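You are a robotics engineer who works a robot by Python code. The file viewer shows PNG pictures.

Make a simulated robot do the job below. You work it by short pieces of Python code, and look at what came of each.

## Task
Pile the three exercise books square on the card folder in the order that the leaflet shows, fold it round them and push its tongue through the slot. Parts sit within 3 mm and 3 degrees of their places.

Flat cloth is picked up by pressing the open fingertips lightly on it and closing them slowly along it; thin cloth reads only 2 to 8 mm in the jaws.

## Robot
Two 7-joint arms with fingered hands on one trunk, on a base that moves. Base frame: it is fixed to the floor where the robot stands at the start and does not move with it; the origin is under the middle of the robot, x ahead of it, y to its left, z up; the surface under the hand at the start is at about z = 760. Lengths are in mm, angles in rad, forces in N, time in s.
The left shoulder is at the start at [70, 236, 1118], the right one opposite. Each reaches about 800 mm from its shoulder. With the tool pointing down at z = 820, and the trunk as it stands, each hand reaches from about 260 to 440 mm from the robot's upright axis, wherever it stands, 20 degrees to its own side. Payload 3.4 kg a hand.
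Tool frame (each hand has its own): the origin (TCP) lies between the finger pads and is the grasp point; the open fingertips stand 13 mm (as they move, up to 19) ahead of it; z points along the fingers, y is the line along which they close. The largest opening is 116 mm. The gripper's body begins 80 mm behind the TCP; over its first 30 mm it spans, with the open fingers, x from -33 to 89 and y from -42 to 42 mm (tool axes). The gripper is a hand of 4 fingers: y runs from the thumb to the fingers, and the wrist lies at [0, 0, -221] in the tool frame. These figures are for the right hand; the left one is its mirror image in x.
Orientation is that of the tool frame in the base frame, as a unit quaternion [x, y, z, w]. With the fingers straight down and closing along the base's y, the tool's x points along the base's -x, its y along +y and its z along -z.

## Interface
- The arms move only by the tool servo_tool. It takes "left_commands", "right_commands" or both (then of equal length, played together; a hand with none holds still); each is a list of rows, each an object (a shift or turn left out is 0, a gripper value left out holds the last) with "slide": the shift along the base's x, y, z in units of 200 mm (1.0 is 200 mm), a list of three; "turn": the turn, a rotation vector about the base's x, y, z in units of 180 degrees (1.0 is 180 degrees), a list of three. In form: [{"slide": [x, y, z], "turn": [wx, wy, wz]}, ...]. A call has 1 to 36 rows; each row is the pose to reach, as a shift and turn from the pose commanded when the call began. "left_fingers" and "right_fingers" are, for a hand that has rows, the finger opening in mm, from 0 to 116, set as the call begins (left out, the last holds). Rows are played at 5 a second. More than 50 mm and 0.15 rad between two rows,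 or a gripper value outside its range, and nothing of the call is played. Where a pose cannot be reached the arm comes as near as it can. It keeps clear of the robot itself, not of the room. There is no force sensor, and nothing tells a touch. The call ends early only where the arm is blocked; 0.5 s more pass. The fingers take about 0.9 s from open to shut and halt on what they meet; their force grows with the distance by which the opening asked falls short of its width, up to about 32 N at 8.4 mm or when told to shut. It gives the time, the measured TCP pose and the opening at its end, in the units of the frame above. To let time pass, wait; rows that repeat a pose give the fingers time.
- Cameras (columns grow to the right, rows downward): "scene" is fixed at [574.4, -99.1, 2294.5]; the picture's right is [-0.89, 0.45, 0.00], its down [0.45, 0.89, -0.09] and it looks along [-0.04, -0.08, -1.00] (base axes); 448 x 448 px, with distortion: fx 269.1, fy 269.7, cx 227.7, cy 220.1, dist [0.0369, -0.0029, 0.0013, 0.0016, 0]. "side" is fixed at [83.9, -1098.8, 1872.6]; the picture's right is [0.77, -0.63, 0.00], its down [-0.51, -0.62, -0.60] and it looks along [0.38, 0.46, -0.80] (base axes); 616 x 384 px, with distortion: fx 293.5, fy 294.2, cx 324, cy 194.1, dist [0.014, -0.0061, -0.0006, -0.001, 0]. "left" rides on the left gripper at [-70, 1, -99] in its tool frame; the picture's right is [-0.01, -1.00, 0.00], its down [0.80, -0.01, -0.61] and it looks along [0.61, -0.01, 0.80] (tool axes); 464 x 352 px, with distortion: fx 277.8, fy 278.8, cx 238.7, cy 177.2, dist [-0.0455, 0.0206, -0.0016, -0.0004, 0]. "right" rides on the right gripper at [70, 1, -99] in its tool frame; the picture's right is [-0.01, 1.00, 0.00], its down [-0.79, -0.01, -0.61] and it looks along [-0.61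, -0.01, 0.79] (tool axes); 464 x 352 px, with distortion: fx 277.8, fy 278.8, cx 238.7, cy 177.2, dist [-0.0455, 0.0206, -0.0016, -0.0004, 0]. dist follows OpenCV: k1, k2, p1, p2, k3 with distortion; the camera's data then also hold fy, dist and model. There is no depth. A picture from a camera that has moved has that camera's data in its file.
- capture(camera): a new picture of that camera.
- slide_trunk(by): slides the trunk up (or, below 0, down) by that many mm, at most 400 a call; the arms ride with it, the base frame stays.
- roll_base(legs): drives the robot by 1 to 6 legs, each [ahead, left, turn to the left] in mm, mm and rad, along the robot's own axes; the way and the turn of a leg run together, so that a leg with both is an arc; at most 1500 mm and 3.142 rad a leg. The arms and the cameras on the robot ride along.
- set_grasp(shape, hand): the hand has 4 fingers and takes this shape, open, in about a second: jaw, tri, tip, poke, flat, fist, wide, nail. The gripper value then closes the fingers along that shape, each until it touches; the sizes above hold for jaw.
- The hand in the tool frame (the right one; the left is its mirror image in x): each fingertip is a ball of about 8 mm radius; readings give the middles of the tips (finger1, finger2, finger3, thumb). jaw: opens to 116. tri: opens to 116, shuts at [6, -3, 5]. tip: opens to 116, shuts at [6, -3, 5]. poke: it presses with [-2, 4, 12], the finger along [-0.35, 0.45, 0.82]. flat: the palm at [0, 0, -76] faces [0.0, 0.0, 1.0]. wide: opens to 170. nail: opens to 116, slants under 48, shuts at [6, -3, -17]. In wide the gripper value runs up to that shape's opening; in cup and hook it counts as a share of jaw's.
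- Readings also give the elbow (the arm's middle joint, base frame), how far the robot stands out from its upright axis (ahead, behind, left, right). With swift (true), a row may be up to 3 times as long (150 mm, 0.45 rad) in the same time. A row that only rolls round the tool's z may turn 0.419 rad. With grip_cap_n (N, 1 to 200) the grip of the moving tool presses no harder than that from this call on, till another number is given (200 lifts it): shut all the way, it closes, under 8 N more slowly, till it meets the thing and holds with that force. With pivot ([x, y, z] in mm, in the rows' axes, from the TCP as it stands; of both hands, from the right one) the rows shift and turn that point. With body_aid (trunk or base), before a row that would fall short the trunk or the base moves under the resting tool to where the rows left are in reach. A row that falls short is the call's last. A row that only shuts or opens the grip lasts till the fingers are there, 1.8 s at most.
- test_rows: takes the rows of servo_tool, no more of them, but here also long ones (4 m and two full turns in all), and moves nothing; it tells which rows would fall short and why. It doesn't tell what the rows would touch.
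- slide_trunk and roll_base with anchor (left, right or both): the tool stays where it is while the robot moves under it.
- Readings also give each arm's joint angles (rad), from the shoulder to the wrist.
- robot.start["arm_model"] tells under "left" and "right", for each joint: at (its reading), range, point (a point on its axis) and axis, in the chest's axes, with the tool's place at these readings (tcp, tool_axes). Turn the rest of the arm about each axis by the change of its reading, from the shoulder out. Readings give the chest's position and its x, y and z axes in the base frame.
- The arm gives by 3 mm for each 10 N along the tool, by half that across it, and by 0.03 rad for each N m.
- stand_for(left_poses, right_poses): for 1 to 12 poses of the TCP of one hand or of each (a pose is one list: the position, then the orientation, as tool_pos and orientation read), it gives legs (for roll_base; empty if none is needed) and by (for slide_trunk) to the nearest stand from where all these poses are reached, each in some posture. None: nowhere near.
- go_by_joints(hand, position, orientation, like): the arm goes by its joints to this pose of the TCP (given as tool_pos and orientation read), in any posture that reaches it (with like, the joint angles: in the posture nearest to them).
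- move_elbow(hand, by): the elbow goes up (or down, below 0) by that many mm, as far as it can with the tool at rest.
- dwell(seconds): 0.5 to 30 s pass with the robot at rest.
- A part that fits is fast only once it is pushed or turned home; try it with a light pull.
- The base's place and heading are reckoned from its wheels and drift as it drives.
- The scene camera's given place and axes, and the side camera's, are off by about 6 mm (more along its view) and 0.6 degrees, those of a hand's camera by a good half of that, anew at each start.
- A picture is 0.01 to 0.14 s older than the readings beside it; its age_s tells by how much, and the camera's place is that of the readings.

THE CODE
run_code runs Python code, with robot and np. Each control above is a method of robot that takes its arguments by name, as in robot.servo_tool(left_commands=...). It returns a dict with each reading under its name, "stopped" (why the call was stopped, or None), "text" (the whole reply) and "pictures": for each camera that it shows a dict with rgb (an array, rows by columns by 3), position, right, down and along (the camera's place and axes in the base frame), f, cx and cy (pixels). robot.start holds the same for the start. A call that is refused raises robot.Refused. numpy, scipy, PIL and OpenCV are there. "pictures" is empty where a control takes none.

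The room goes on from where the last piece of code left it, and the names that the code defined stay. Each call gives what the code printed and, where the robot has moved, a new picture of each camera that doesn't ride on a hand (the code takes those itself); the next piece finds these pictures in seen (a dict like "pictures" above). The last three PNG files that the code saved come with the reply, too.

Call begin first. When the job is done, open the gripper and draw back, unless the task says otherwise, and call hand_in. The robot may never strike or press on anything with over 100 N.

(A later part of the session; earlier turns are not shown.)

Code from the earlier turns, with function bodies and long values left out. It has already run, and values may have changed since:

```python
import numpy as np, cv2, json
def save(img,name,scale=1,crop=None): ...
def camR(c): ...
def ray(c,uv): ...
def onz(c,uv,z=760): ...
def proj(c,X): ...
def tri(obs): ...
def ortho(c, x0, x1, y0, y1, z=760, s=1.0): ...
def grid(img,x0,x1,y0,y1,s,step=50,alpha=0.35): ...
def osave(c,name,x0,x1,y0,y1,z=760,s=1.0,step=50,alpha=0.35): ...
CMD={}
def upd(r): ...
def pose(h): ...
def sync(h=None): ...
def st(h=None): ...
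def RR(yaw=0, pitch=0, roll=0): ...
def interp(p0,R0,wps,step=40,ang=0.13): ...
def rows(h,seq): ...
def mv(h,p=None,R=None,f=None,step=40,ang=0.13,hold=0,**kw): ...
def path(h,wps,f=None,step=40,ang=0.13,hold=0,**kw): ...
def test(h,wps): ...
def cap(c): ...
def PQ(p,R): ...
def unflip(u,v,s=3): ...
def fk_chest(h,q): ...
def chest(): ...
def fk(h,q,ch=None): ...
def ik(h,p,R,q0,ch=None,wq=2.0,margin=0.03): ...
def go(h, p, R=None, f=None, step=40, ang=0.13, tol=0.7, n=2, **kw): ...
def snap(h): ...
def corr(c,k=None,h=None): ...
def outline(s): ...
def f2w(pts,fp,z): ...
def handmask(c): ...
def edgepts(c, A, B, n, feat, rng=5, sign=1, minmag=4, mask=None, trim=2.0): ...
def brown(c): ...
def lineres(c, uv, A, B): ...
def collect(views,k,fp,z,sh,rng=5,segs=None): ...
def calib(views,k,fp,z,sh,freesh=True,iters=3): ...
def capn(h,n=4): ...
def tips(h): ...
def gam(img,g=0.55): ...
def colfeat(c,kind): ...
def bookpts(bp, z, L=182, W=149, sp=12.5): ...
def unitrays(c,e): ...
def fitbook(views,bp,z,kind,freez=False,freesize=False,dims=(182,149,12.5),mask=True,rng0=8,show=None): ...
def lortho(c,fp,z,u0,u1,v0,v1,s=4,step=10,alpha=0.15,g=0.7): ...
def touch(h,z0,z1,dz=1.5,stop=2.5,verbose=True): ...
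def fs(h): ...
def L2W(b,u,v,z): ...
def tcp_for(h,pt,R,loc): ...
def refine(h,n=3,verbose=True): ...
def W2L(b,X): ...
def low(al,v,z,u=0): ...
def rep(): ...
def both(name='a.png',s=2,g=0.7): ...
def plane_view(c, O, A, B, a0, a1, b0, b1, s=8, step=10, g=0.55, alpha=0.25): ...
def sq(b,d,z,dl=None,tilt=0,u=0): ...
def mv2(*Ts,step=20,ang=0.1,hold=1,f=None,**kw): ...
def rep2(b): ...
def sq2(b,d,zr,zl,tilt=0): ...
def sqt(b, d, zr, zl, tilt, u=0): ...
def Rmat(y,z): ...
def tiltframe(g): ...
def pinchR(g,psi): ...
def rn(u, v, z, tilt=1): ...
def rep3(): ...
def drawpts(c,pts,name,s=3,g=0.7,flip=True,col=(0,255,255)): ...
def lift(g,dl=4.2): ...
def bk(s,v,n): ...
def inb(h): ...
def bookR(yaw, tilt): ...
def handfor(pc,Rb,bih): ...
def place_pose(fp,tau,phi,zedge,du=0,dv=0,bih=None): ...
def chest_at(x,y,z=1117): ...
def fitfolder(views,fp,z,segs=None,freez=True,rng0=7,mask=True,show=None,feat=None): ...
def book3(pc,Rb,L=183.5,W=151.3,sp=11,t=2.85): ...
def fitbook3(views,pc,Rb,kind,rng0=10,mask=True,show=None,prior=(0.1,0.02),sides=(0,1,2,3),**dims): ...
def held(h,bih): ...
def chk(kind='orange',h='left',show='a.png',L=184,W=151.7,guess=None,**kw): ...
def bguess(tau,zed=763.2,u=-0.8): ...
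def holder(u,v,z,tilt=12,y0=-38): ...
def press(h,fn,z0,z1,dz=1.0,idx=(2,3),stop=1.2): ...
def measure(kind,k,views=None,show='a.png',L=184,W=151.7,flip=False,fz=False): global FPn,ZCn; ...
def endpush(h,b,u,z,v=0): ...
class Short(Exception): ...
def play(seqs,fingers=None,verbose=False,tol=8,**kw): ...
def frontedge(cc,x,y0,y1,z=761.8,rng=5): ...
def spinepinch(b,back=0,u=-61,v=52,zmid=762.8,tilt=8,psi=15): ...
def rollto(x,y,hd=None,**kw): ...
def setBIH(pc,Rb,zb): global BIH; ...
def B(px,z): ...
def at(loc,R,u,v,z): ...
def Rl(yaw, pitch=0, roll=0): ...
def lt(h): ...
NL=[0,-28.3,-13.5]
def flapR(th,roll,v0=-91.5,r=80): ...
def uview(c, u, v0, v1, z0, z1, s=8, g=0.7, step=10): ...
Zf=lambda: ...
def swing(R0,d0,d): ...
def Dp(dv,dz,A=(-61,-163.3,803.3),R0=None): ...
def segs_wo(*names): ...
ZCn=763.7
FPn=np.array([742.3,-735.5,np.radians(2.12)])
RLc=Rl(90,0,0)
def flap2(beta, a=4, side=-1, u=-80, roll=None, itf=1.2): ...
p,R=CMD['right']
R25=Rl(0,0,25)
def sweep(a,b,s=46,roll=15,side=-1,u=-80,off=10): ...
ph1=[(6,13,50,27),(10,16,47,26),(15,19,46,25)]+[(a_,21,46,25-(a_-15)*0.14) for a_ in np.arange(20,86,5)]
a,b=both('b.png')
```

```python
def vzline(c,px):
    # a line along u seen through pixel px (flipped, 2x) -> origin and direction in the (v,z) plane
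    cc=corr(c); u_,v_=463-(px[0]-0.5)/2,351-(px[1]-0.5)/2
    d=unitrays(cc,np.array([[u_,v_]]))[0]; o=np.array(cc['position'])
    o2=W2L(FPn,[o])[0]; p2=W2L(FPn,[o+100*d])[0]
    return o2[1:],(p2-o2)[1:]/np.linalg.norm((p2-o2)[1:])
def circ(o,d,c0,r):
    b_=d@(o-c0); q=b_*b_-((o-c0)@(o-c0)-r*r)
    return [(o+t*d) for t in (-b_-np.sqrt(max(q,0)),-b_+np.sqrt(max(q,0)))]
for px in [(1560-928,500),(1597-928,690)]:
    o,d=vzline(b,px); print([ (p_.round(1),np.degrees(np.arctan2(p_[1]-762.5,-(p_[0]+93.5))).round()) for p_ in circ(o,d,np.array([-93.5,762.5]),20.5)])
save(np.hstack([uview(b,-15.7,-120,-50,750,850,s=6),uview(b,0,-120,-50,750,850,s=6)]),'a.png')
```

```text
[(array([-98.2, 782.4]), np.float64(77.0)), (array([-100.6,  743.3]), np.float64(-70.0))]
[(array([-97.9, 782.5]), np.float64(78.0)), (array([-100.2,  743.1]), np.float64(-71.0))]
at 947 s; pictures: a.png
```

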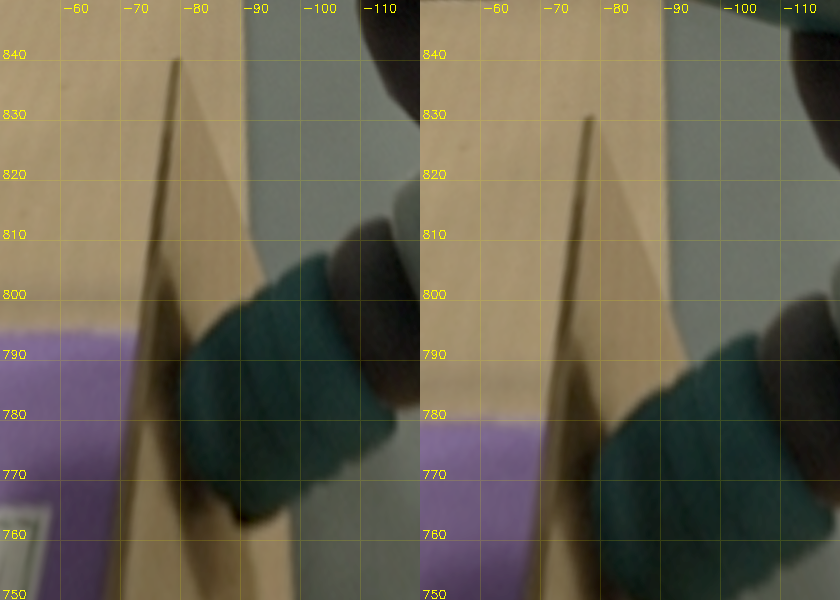

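```python
mv('left',*at([0,0,5],RLc,-84,140,775),step=3)
mv('left',*at([0,0,5],RLc,-84,140,805),step=15)
RLh=Rl(90,0,-12)
mv('left',*at([-19,0,5],RLh,-78,72,800),step=15,hold=1); refine('left')
for z in (790,786,783):
    mv('left',*at([-19,0,5],RLh,-78,72,z),step=3,hold=1); lt('left')
ph2=[(min(90,85+(b_-21)*0.5),b_,46,15) for b_ in np.arange(26,62,5)]
path('right',[sweep(*x) for x in ph2],step=4,ang=0.05,hold=2); lt('right')
a,b=both('b.png')
```

```text
offset [-0.51 -1.    0.36] sd [0.19 0.54 0.22] rot [ 0.15 -0.1   0.01]
left tips(u,v,z) [[-130.7, 71.8, 790.1], [-131.1, 35.6, 799.3], [-24.4, 35.9, 797.4], [-24.8, 71.3, 790.3]] w 91.3 err [-0.   0.7  0.7]
left tips(u,v,z) [[-129.7, 72.6, 786.1], [-130.1, 36.2, 795.1], [-23.4, 36.5, 793.0], [-24.1, 72.6, 788.0]] w 88.3 err [1.  1.4 0.5]
left tips(u,v,z) [[-129.3, 73.2, 786.8], [-130.1, 36.1, 794.6], [-23.3, 36.6, 792.9], [-23.8, 72.7, 786.9]] w 90.3 err [1.  1.4 3.2]
right tips(u,v,z) [[-100.5, -1.2, 828.2], [-61.5, 0.2, 827.6], [-62.2, -55.0, 812.5], [-101.2, -55.0, 813.5]] w 46.7 err [-1.4  2.8  0.5]
at 961 s; pictures: scene, side, b.png
```

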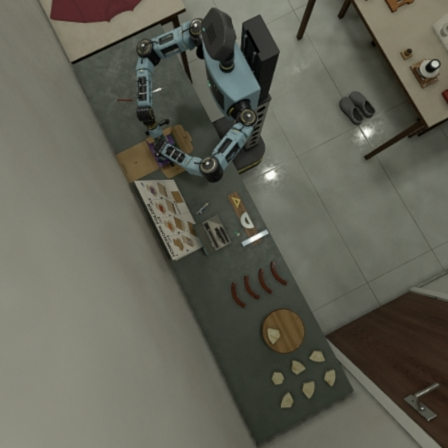

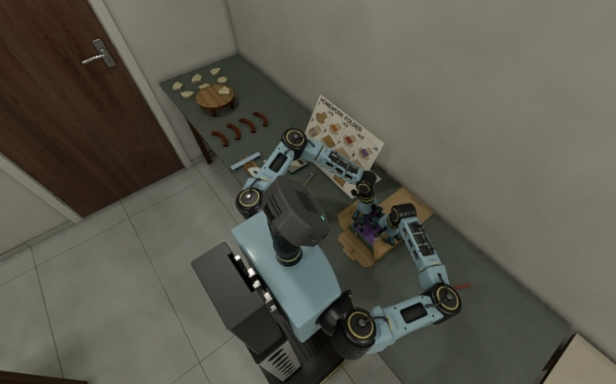

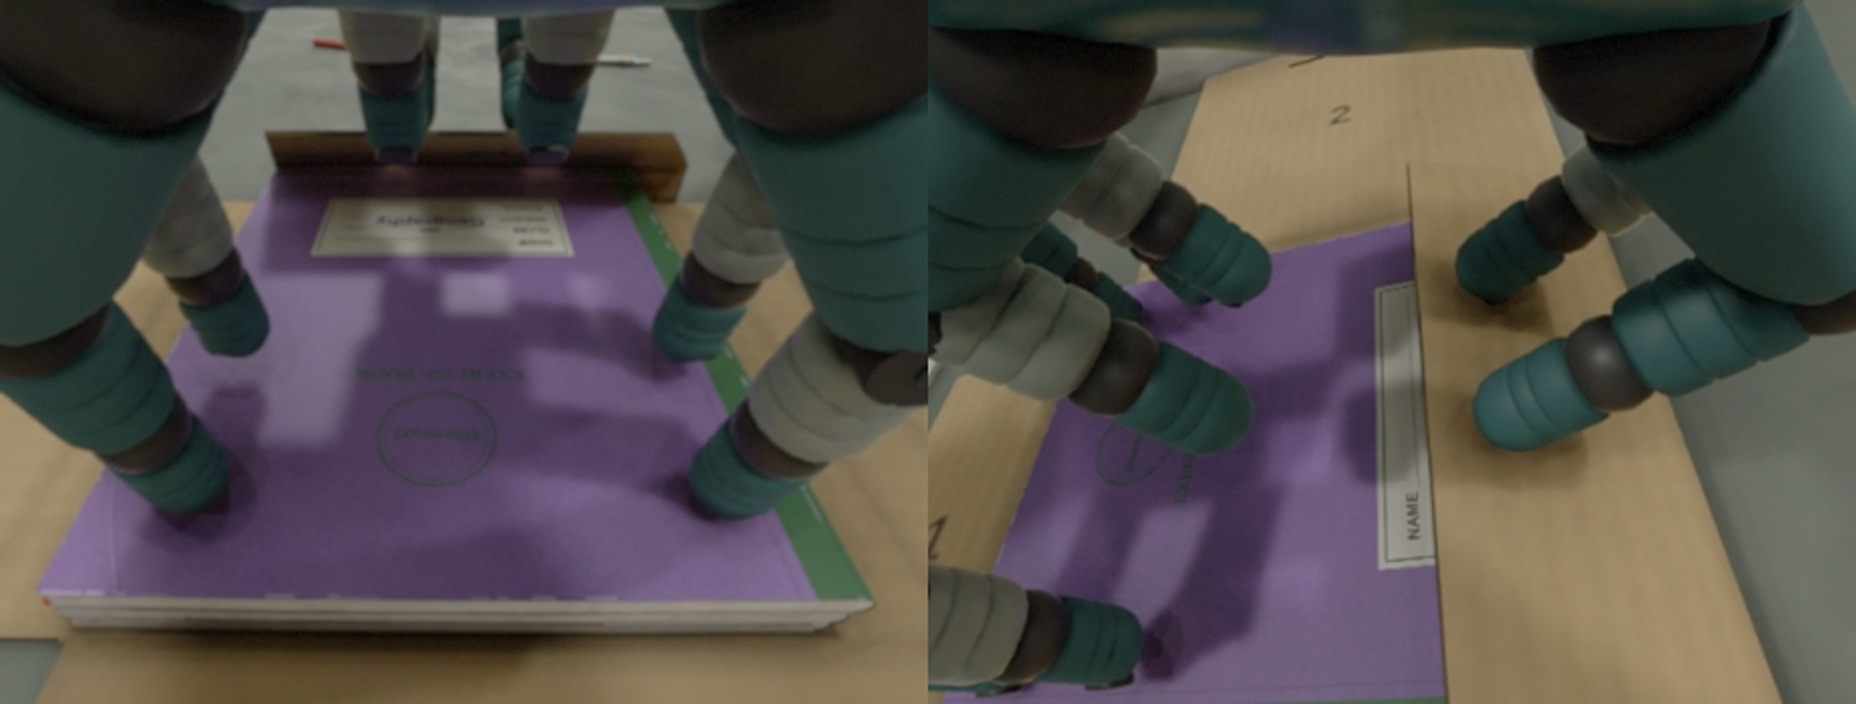

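```python
ph3=[(90,b_,45,15) for b_ in (66,71,76,81,86,90,93)]
path('right',[sweep(*x) for x in ph3],step=3,ang=0.05,hold=4); lt('right')
a,b=both('b.png')
upd(robot.dwell(seconds=2))
path('right',[sweep(90,b_,47,15) for b_ in (85,75,65,55,45)],step=4,hold=1)
mv('right',*at(NL,Rl(0,5,10),-130,-90,870),step=12,hold=2)
a,b=both('c.png')
save(np.hstack([uview(b,-15.7,-120,-20,750,850,s=6),uview(b,-146.2,-120,-20,750,850,s=6)]),'a.png')
```

```text
right tips(u,v,z) [[-100.1, 8.0, 805.0], [-61.1, 9.4, 804.4], [-61.7, -45.8, 789.3], [-100.7, -45.8, 790.3]] w 47.2 err [-0.9  2.   0.7]
at 972 s; pictures: scene, side, b.png, c.png, a.png
```

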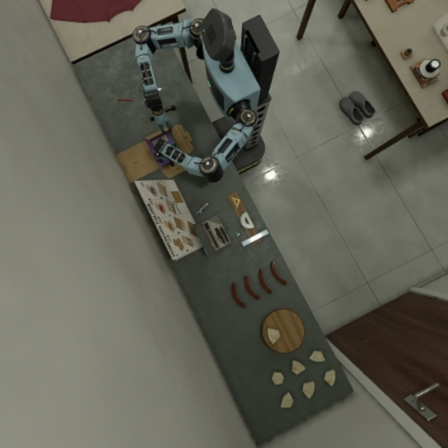

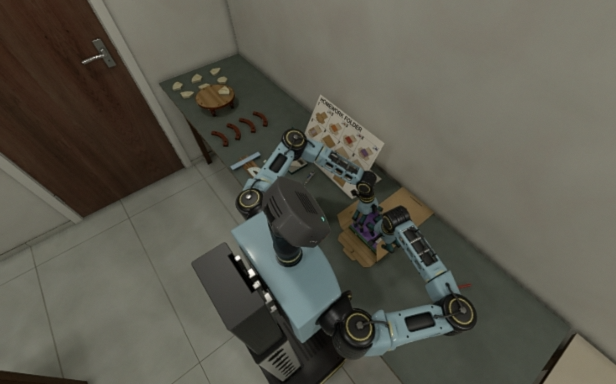

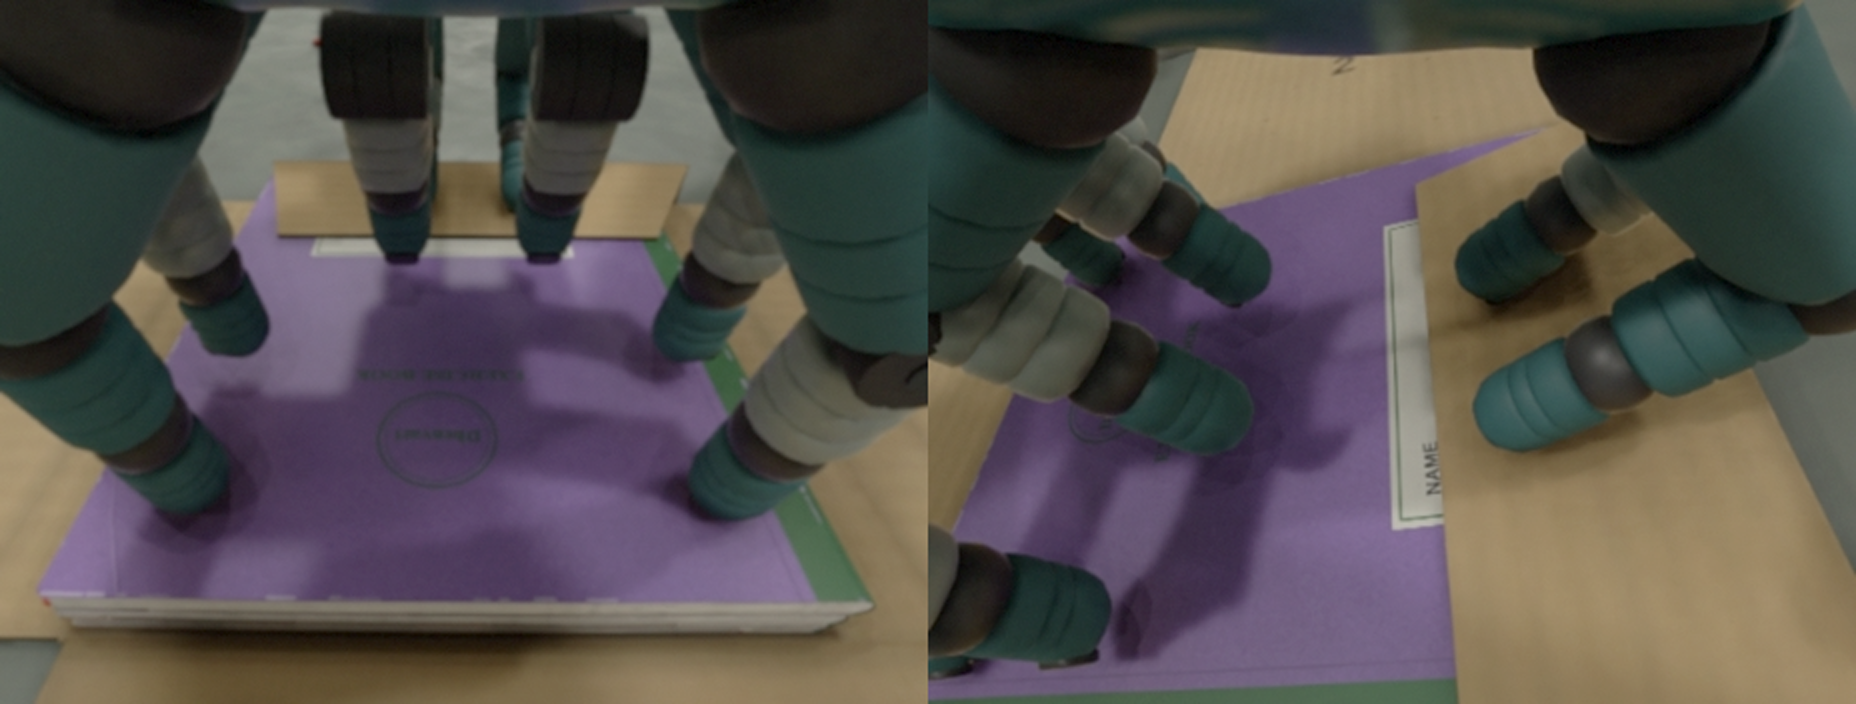

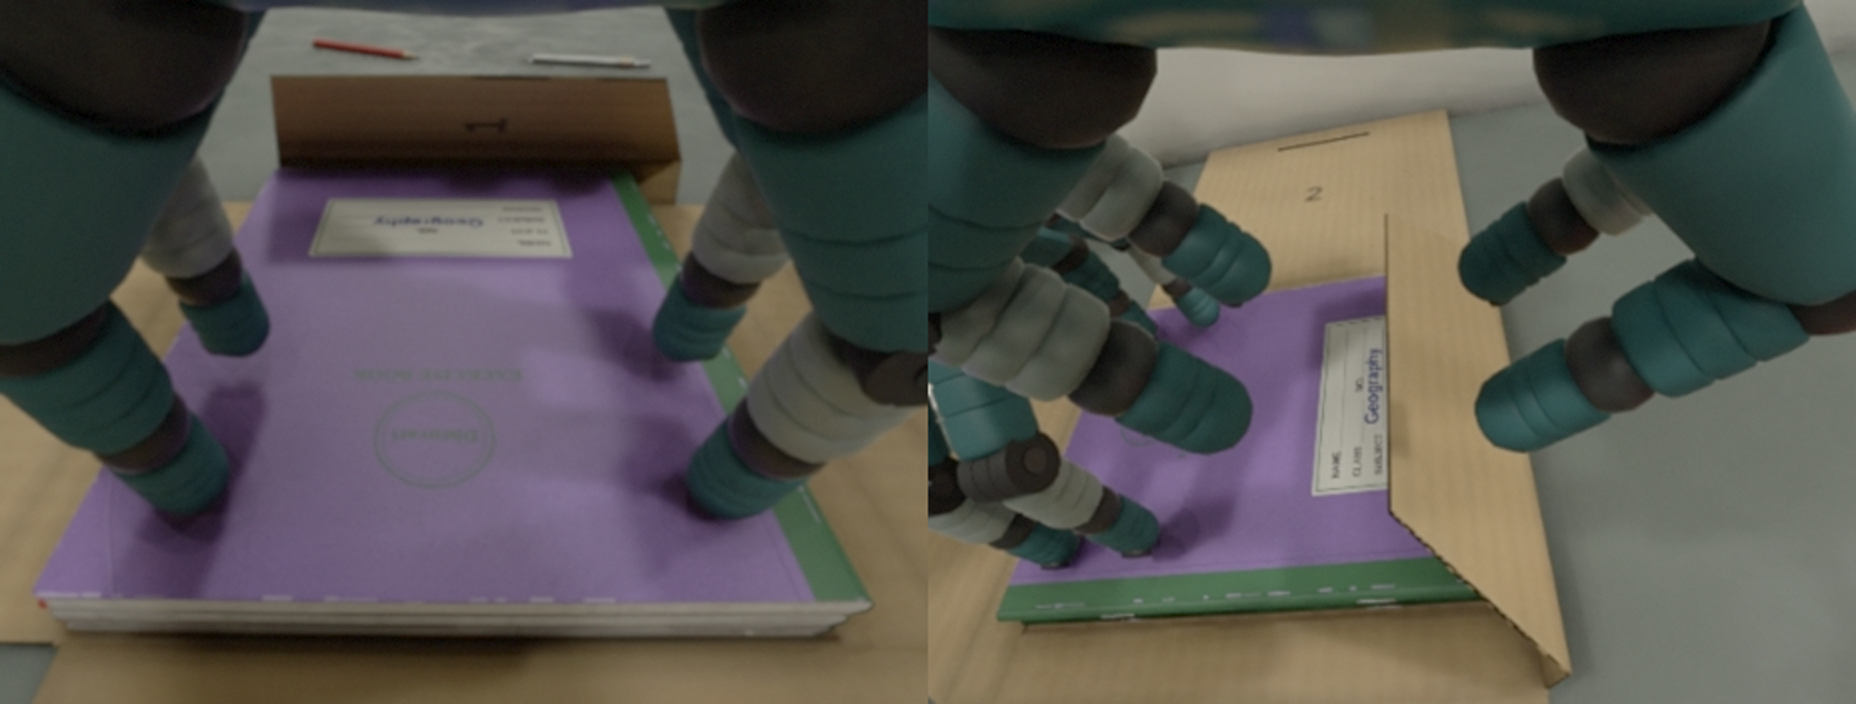

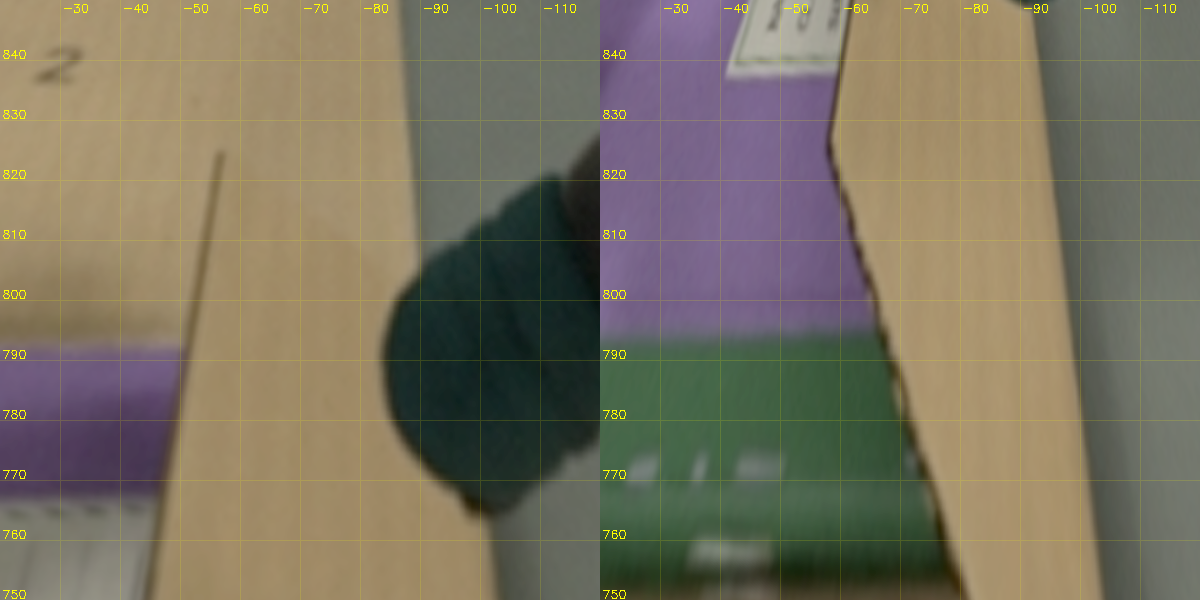

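```python
p,R=CMD['left']; mv('left',p+[0,0,12],R,step=3)
mv('left',*at([0,0,0],Rl(100,0,-5),-76,100,880),f=116,step=25,hold=0)
mv('right',*at([0,0,0],Rl(0,5),-200,-60,880),f=116,step=25,hold=1)
mv('left',*at([0,0,0],Rl(170,5),-170,115,860),step=25,hold=2)
a,b=both('b.png')
FPo=FPn.copy()
for c in (a,b): fitfolder([c],FPn,ZCn,segs=segs_wo('R'),rng0=7)
FPn,_=fitfolder([a,b],FPn,ZCn,segs=segs_wo('R'),rng0=7,freez=False,show='a.png')
print(W2L(FPo,[[FPn[0],FPn[1],0]])); fy=np.degrees(FPn[2])
save(uview(a,-151,80,105,755,800,s=14,step=5),'c.png')
```

```text
folder [ 742.67 -734.68] yaw 2.2 z 763.78 n 139 med 0.06
folder [ 741.95 -734.53] yaw 2.51 z 762.77 n 147 med 0.09
folder [ 742.08 -734.81] yaw 2.35 z 763.7 n 284 med 0.26
[[-0.2  0.7  0. ]]
at 979 s; pictures: scene, side, b.png, a.png, c.png
```

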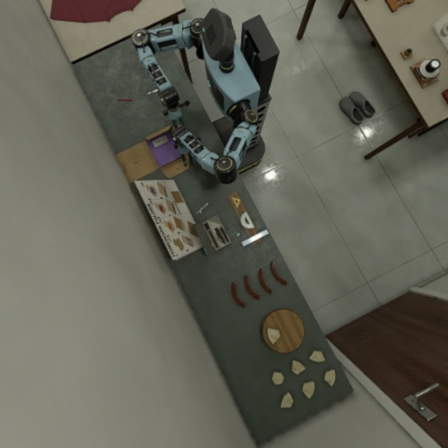

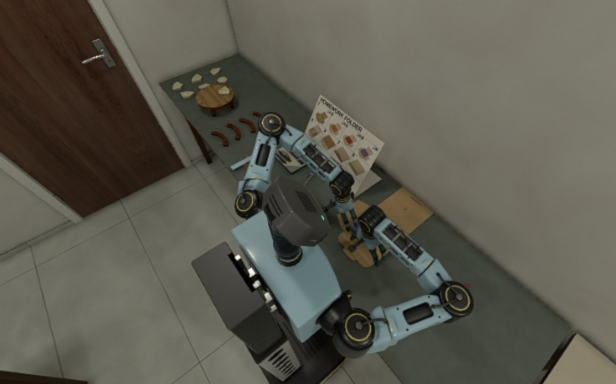

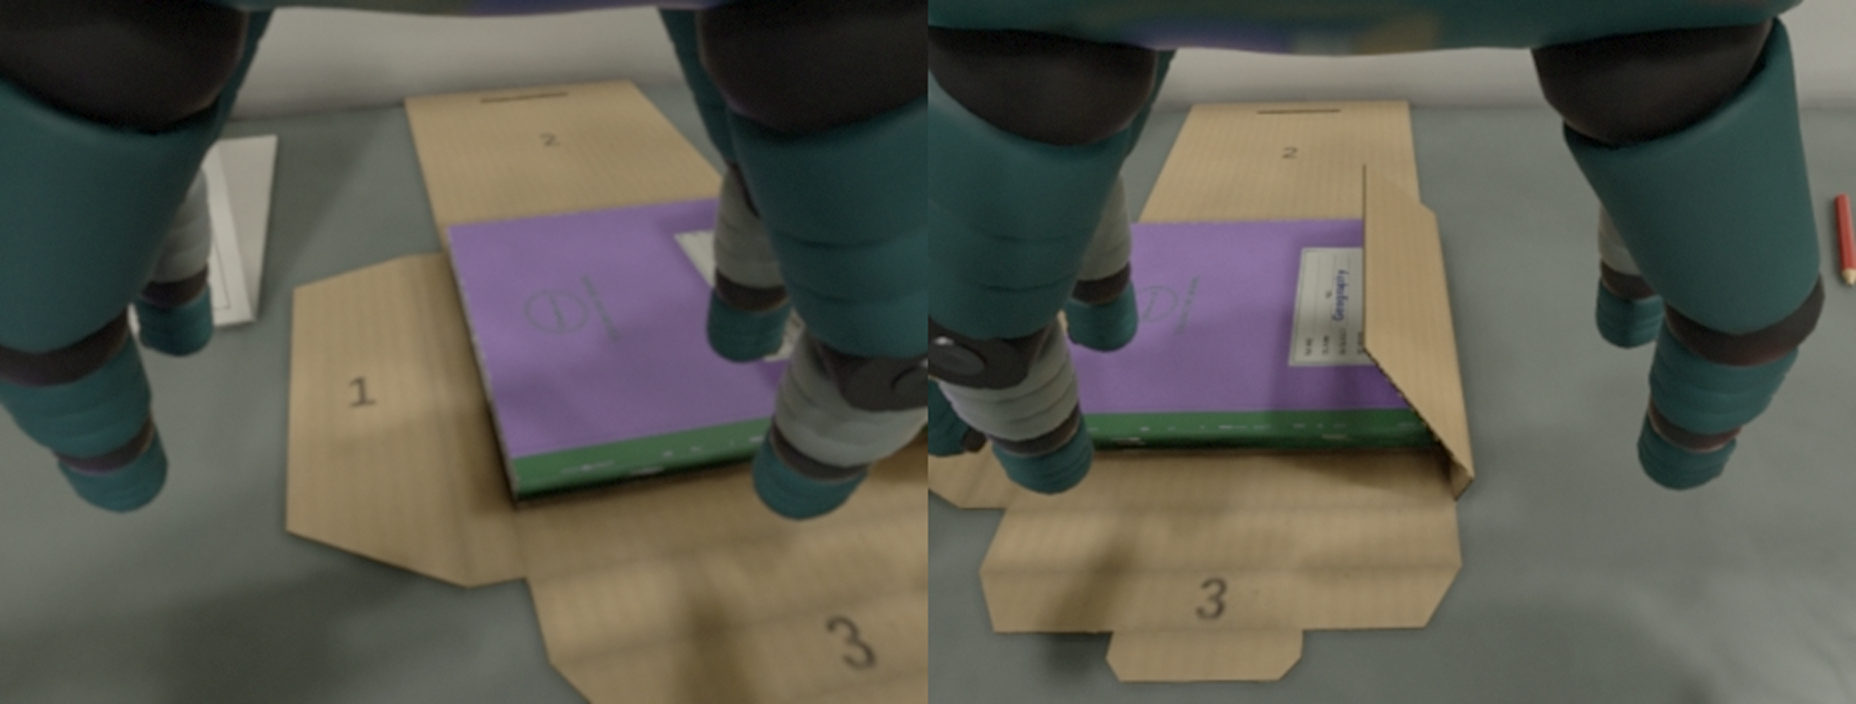

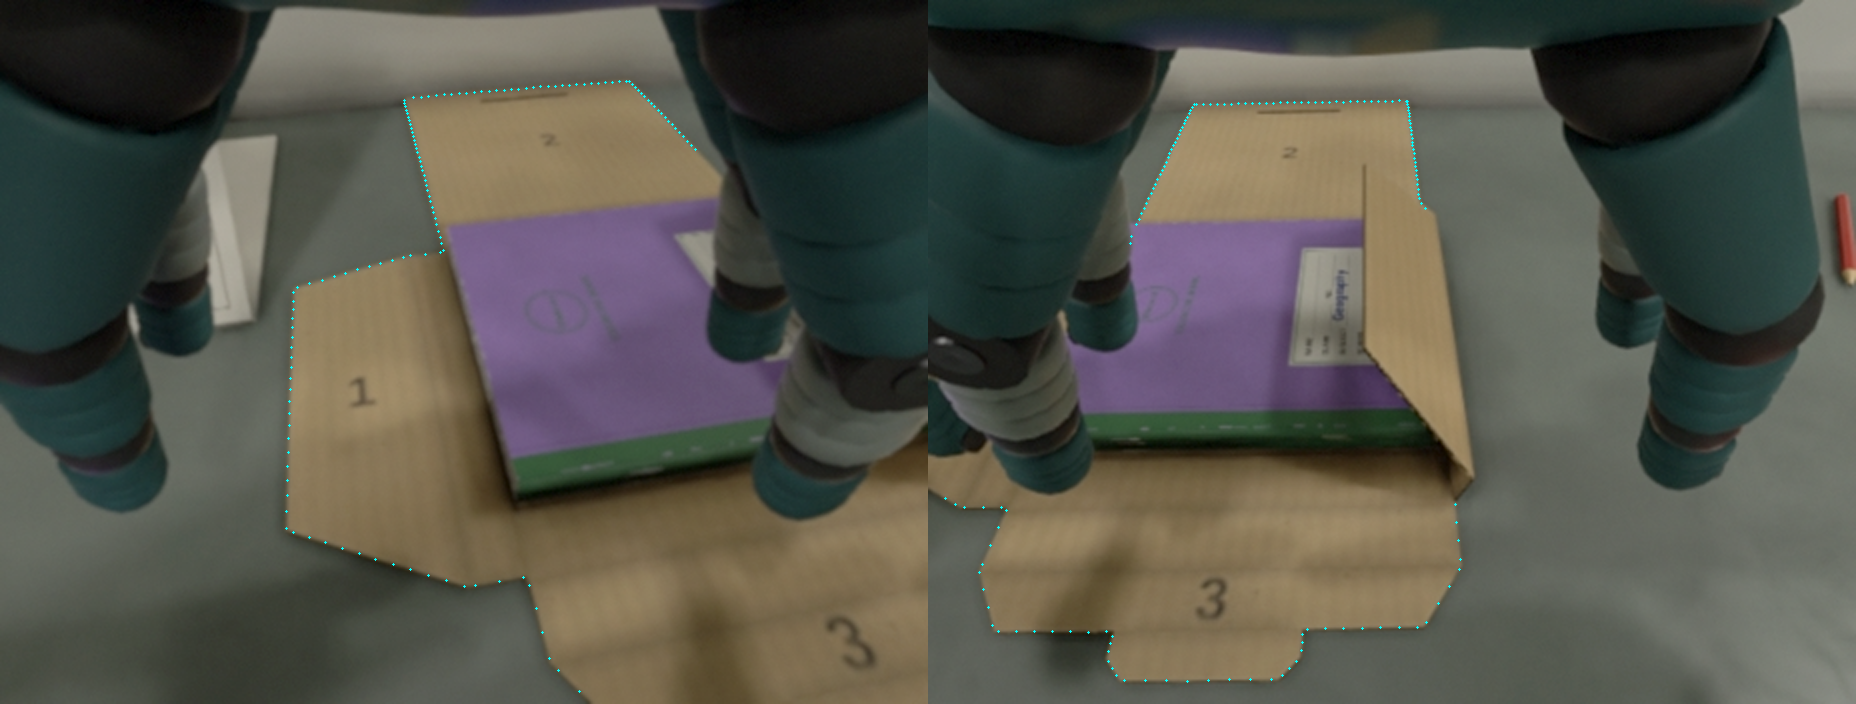

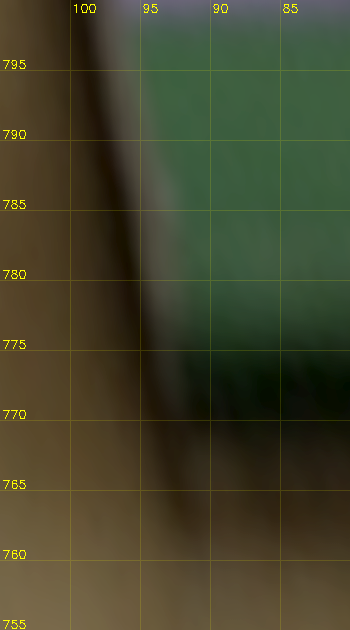

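```python
upd(robot.set_grasp(shape='nail',hand='left')); sync('left')
RNl=Rl(180,0,-15); print(RNl.as_matrix().round(2))
UL=-105
mv('left',*at(NL,RNl,UL,188,830),f=47,step=25,hold=4)
Rh=Rl(0,0,0)
test('right',[at([0,0,5],Rh,-196,-8,830),at([0,0,5],Rh,-196,-8,765)])
mv('right',*at([0,0,5],Rh,-200,-8,860),f=80,step=25,hold=3)
mv('right',*at([0,0,5],Rh,-196,-8,780),step=15,hold=1); refine('right')
for z in (772,768,765):
    mv('right',*at([0,0,5],Rh,-196,-8,z),step=3,hold=2); lt('right')
test('left',[at(NL,RNl,UL,186,768),flap2(30,4,1,UL),flap2(50,4,1,UL),sweep(50,21,46,20,1,UL),sweep(85,21,46,15,1,UL)])
mv('left',*at(NL,RNl,UL,185,779),step=12,hold=1); refine('left')
for z in (772,770,768.5,767):
    mv('left',*at(NL,RNl,UL,184,z),step=3,hold=2); lt('left')
a,b=both('a.png')
```

```text
[[ 1.    0.04  0.01]
 [ 0.04 -0.97 -0.26]
 [ 0.    0.26 -0.97]]
every row is in reach
right fingertips at the last pose, as now bent (base frame): [[524.0, -684.0, 765.0], [562.0, -683.0, 765.0], [567.0, -814.0, 766.0], [529.0, -816.0, 766.0]]
offset [-1.17  1.31  0.4 ] sd [0.   0.05 0.22] rot [-0.2   0.23 -0.06]
right tips(u,v,z) [[-214.6, 38.8, 774.0], [-177.0, 38.3, 774.6], [-177.0, -56.9, 772.7], [-215.3, -57.2, 772.3]] w 79.6 err [ 0.1 -0.8  0.7]
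right tips(u,v,z) [[-214.6, 41.1, 769.7], [-176.1, 41.0, 770.2], [-176.7, -56.1, 770.7], [-214.5, -55.7, 769.5]] w 79.6 err [0.6 1.1 1. ]
right tips(u,v,z) [[-214.5, 39.9, 769.6], [-176.9, 40.1, 770.2], [-176.8, -55.6, 769.9], [-215.3, -54.6, 769.2]] w 79.9 err [0.6 0.3 4.7]
every row is in reach
left fingertips at the last pose, as now bent (base frame): [[616.0, -702.0, 844.0], [654.0, -701.0, 844.0], [652.0, -647.0, 830.0], [614.0, -648.0, 830.0]]
offset [-0.34  0.81  2.05] sd [0.   0.12 0.17] rot [0.16 0.23 0.28]
left tips(u,v,z) [[-123.3, 128.5, 787.0], [-85.8, 128.3, 786.9], [-85.2, 182.4, 772.5], [-124.1, 183.2, 772.1]] w 46.6 err [ 0.6 -1.2 -0.4]
left tips(u,v,z) [[-125.5, 129.2, 783.2], [-88.0, 129.0, 783.1], [-87.4, 183.1, 768.7], [-126.3, 183.9, 768.3]] w 46.6 err [-1.6 -0.6 -2.2]
left tips(u,v,z) [[-124.2, 130.5, 783.0], [-86.7, 130.3, 782.9], [-86.1, 184.4, 768.7], [-125.0, 185.3, 768.3]] w 45.9 err [-0.3  0.8 -0.8]
left tips(u,v,z) [[-124.1, 130.4, 783.1], [-86.6, 130.1, 782.9], [-85.9, 184.3, 768.9], [-124.8, 185.2, 768.6]] w 46.3 err [-0.2  0.7  0.8]
at 999 s; pictures: scene, side, a.png
```

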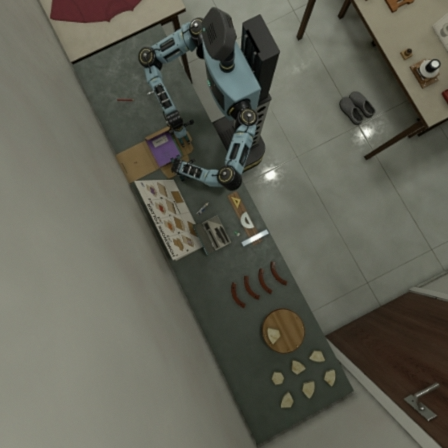

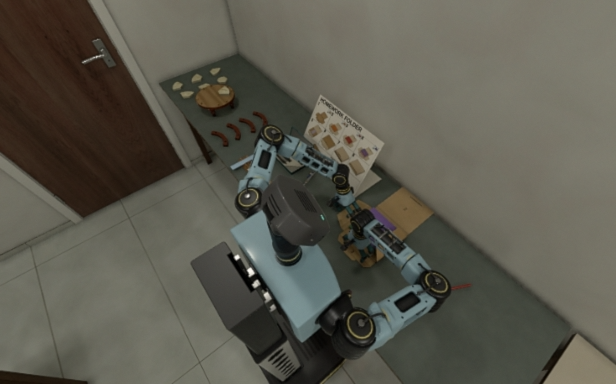

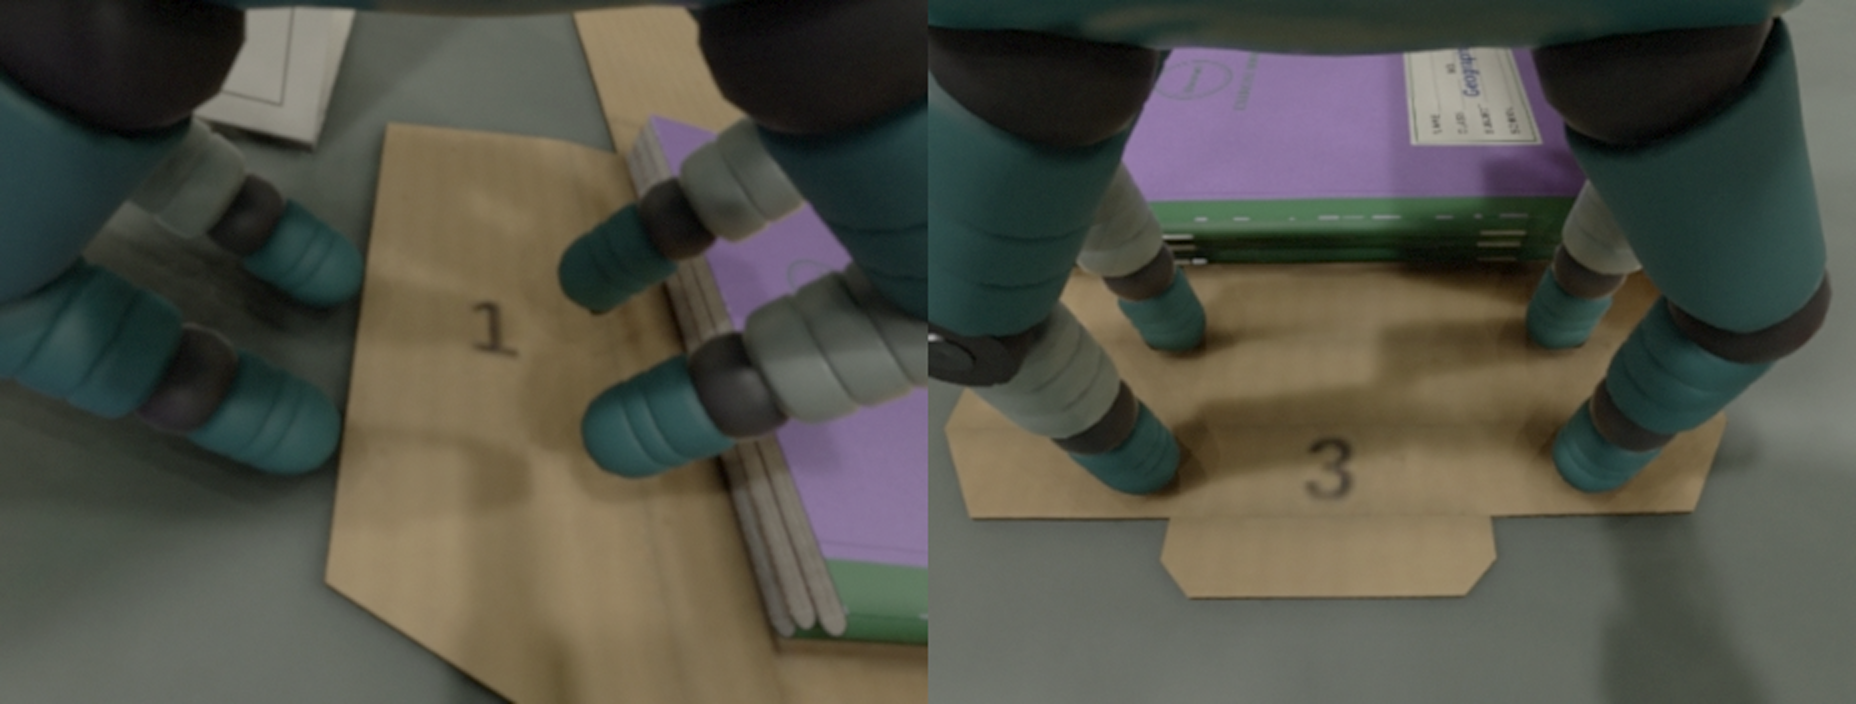

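```python
for v,z in ((181,768.3),(177,768.3),(174.5,768.3),(172.5,768.3)):
    mv('left',*at(NL,RNl,UL,v,z),step=2,hold=2); print(v,z,end=' '); lt('left')
path('left',[at(NL,RNl,UL,v,769+h) for h,v in [(1.5,172.8),(9,172.6)]],step=1.5,hold=2); lt('left')
a,b=both('b.png')
save(uview(a,-15.7,80,190,750,790),'a.png')
```

```text
181 768.3 left tips(u,v,z) [[-123.5, 127.4, 783.2], [-86.1, 127.0, 783.1], [-85.2, 181.3, 769.1], [-124.1, 182.3, 768.8]] w 46.6 err [ 0.4  0.8 -0.3]
177 768.3 left tips(u,v,z) [[-124.6, 122.1, 785.1], [-87.1, 121.7, 785.0], [-86.3, 175.9, 771.0], [-124.0, 177.1, 770.4]] w 46.7 err [-0.6 -0.6  1.6]
174.5 768.3 left tips(u,v,z) [[-124.6, 121.4, 783.8], [-87.1, 121.1, 783.7], [-86.7, 176.3, 769.7], [-124.1, 176.5, 769.1]] w 47.5 err [-0.8  1.3  0.3]
172.5 768.3 left tips(u,v,z) [[-122.4, 121.5, 783.4], [-84.9, 121.4, 783.0], [-84.9, 175.5, 768.9], [-122.5, 175.8, 769.3]] w 46.7 err [ 1.2  3.5 -0.3]
left tips(u,v,z) [[-125.5, 120.8, 790.6], [-88.0, 120.6, 790.3], [-88.0, 174.7, 775.8], [-125.6, 175.0, 776.2]] w 46.8 err [-1.8  2.4 -2.9]
at 1007 s; pictures: scene, side, b.png, a.png
```

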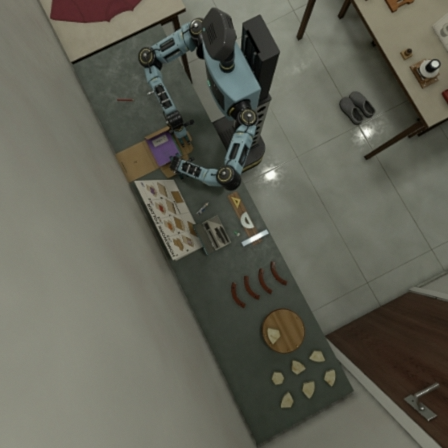

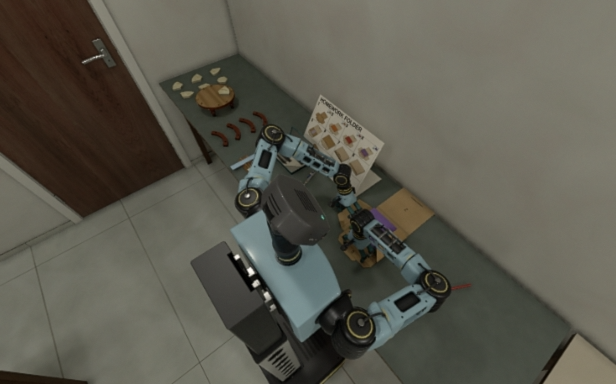

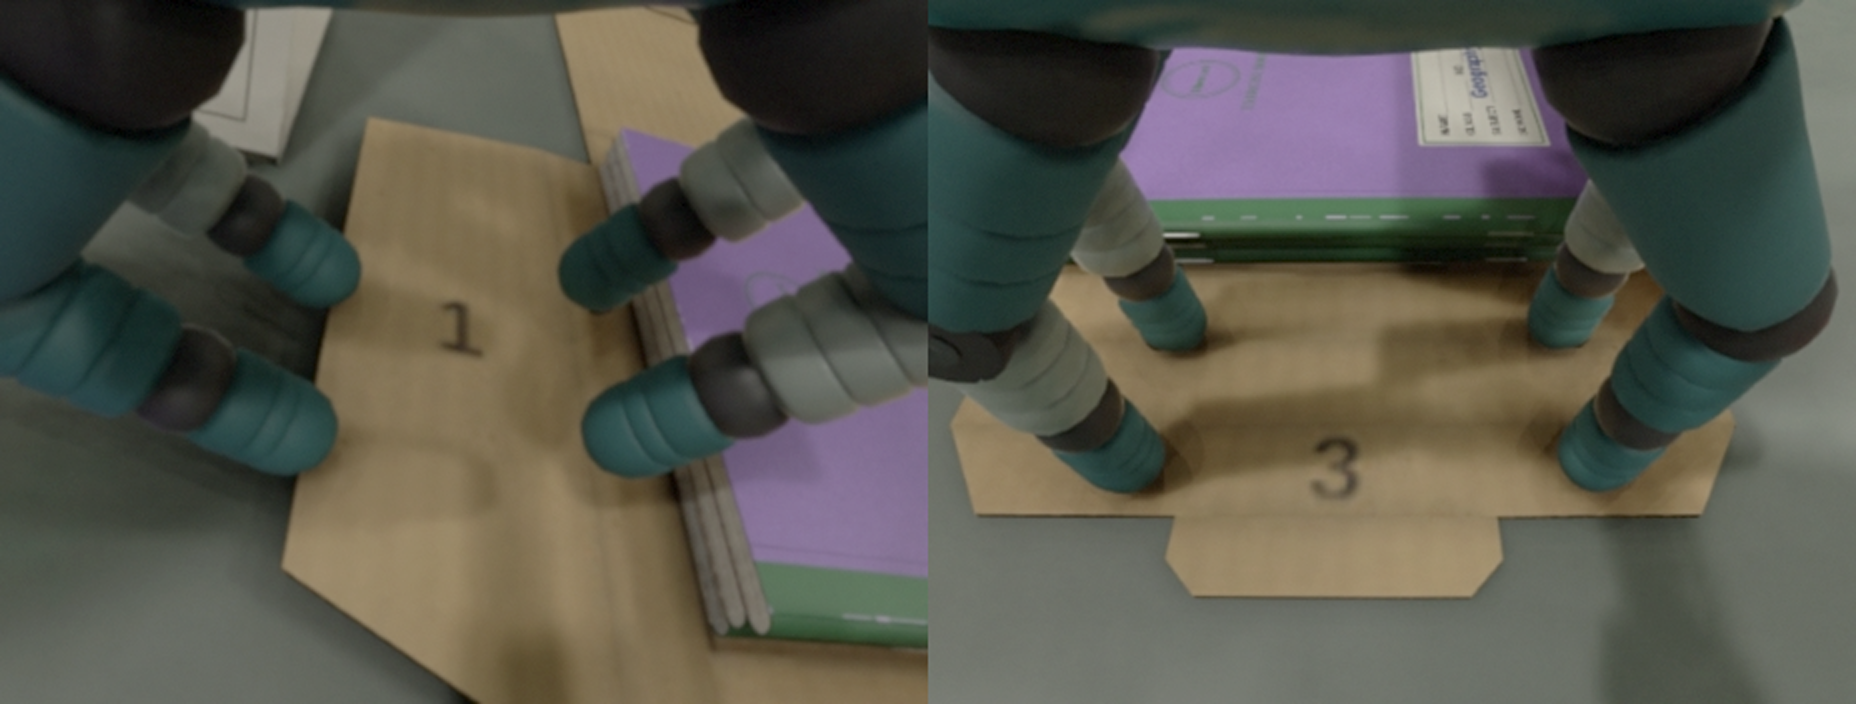

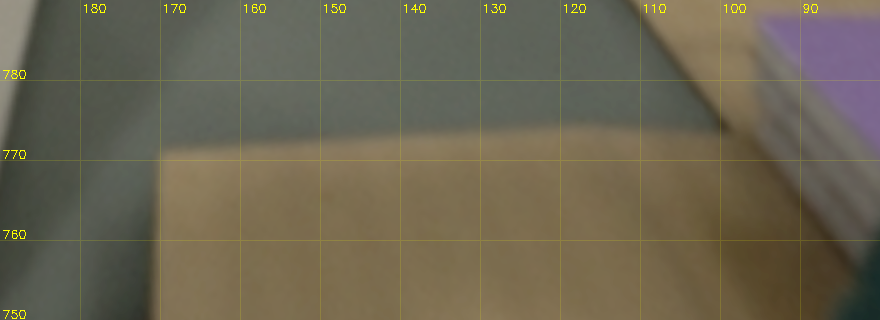

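```python
ims=[]
def strip(c,u,v0,v1,z0=755,z1=830,s=3): return uview(c,u,v0,v1,z0,z1,s=s,step=20)
be0=9
for be1 in (22,30,36,42,48,54):
    wps=[flap2(be,min(4,be*0.25),1,UL,roll=max(0,min(15,42-be)),itf=1.6+min(1.6,(be-8)*0.06)) for be in np.arange(be0+2,be1+0.1,2)]
    play({'left':wps+[wps[-1]]*1}); be0=be1; print(be1,end=' '); lt('left')
    a=snap('left'); ims.append(strip(a,-15.7,80,190))
save(np.vstack([np.hstack(ims[:3]),np.hstack(ims[3:])]),'a.png',1.5)
a,b=both('b.png')
```

```text
22 left tips(u,v,z) [[-123.5, 117.9, 805.7], [-86.0, 117.7, 805.3], [-85.2, 173.8, 791.1], [-123.5, 172.2, 791.6]] w 47.0 err [ 0.2  3.6 -0.6]
30 left tips(u,v,z) [[-124.4, 111.9, 811.5], [-86.9, 111.5, 811.2], [-85.9, 168.3, 799.8], [-123.6, 168.0, 798.9]] w 47.0 err [-0.6  2.8  0.1]
36 left tips(u,v,z) [[-123.7, 106.3, 810.3], [-86.2, 106.0, 810.2], [-86.1, 161.4, 804.2], [-123.0, 163.4, 803.5]] w 47.2 err [ 0.2  2.4 -0.2]
42 left tips(u,v,z) [[-124.8, 101.2, 809.7], [-87.3, 100.9, 809.4], [-87.2, 156.6, 809.3], [-124.1, 158.7, 809.0]] w 47.0 err [-0.9  2.   0.4]
48 left tips(u,v,z) [[-123.7, 97.4, 813.1], [-86.2, 97.1, 812.8], [-86.0, 152.8, 812.5], [-122.9, 154.9, 812.2]] w 47.2 err [ 0.2  2.4 -0.5]
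54 left tips(u,v,z) [[-123.9, 91.4, 817.5], [-86.4, 91.3, 817.3], [-86.5, 147.0, 817.3], [-124.4, 147.8, 817.0]] w 46.4 err [-0.1  1.2  0.4]
at 1016 s; pictures: scene, side, a.png, b.png
```

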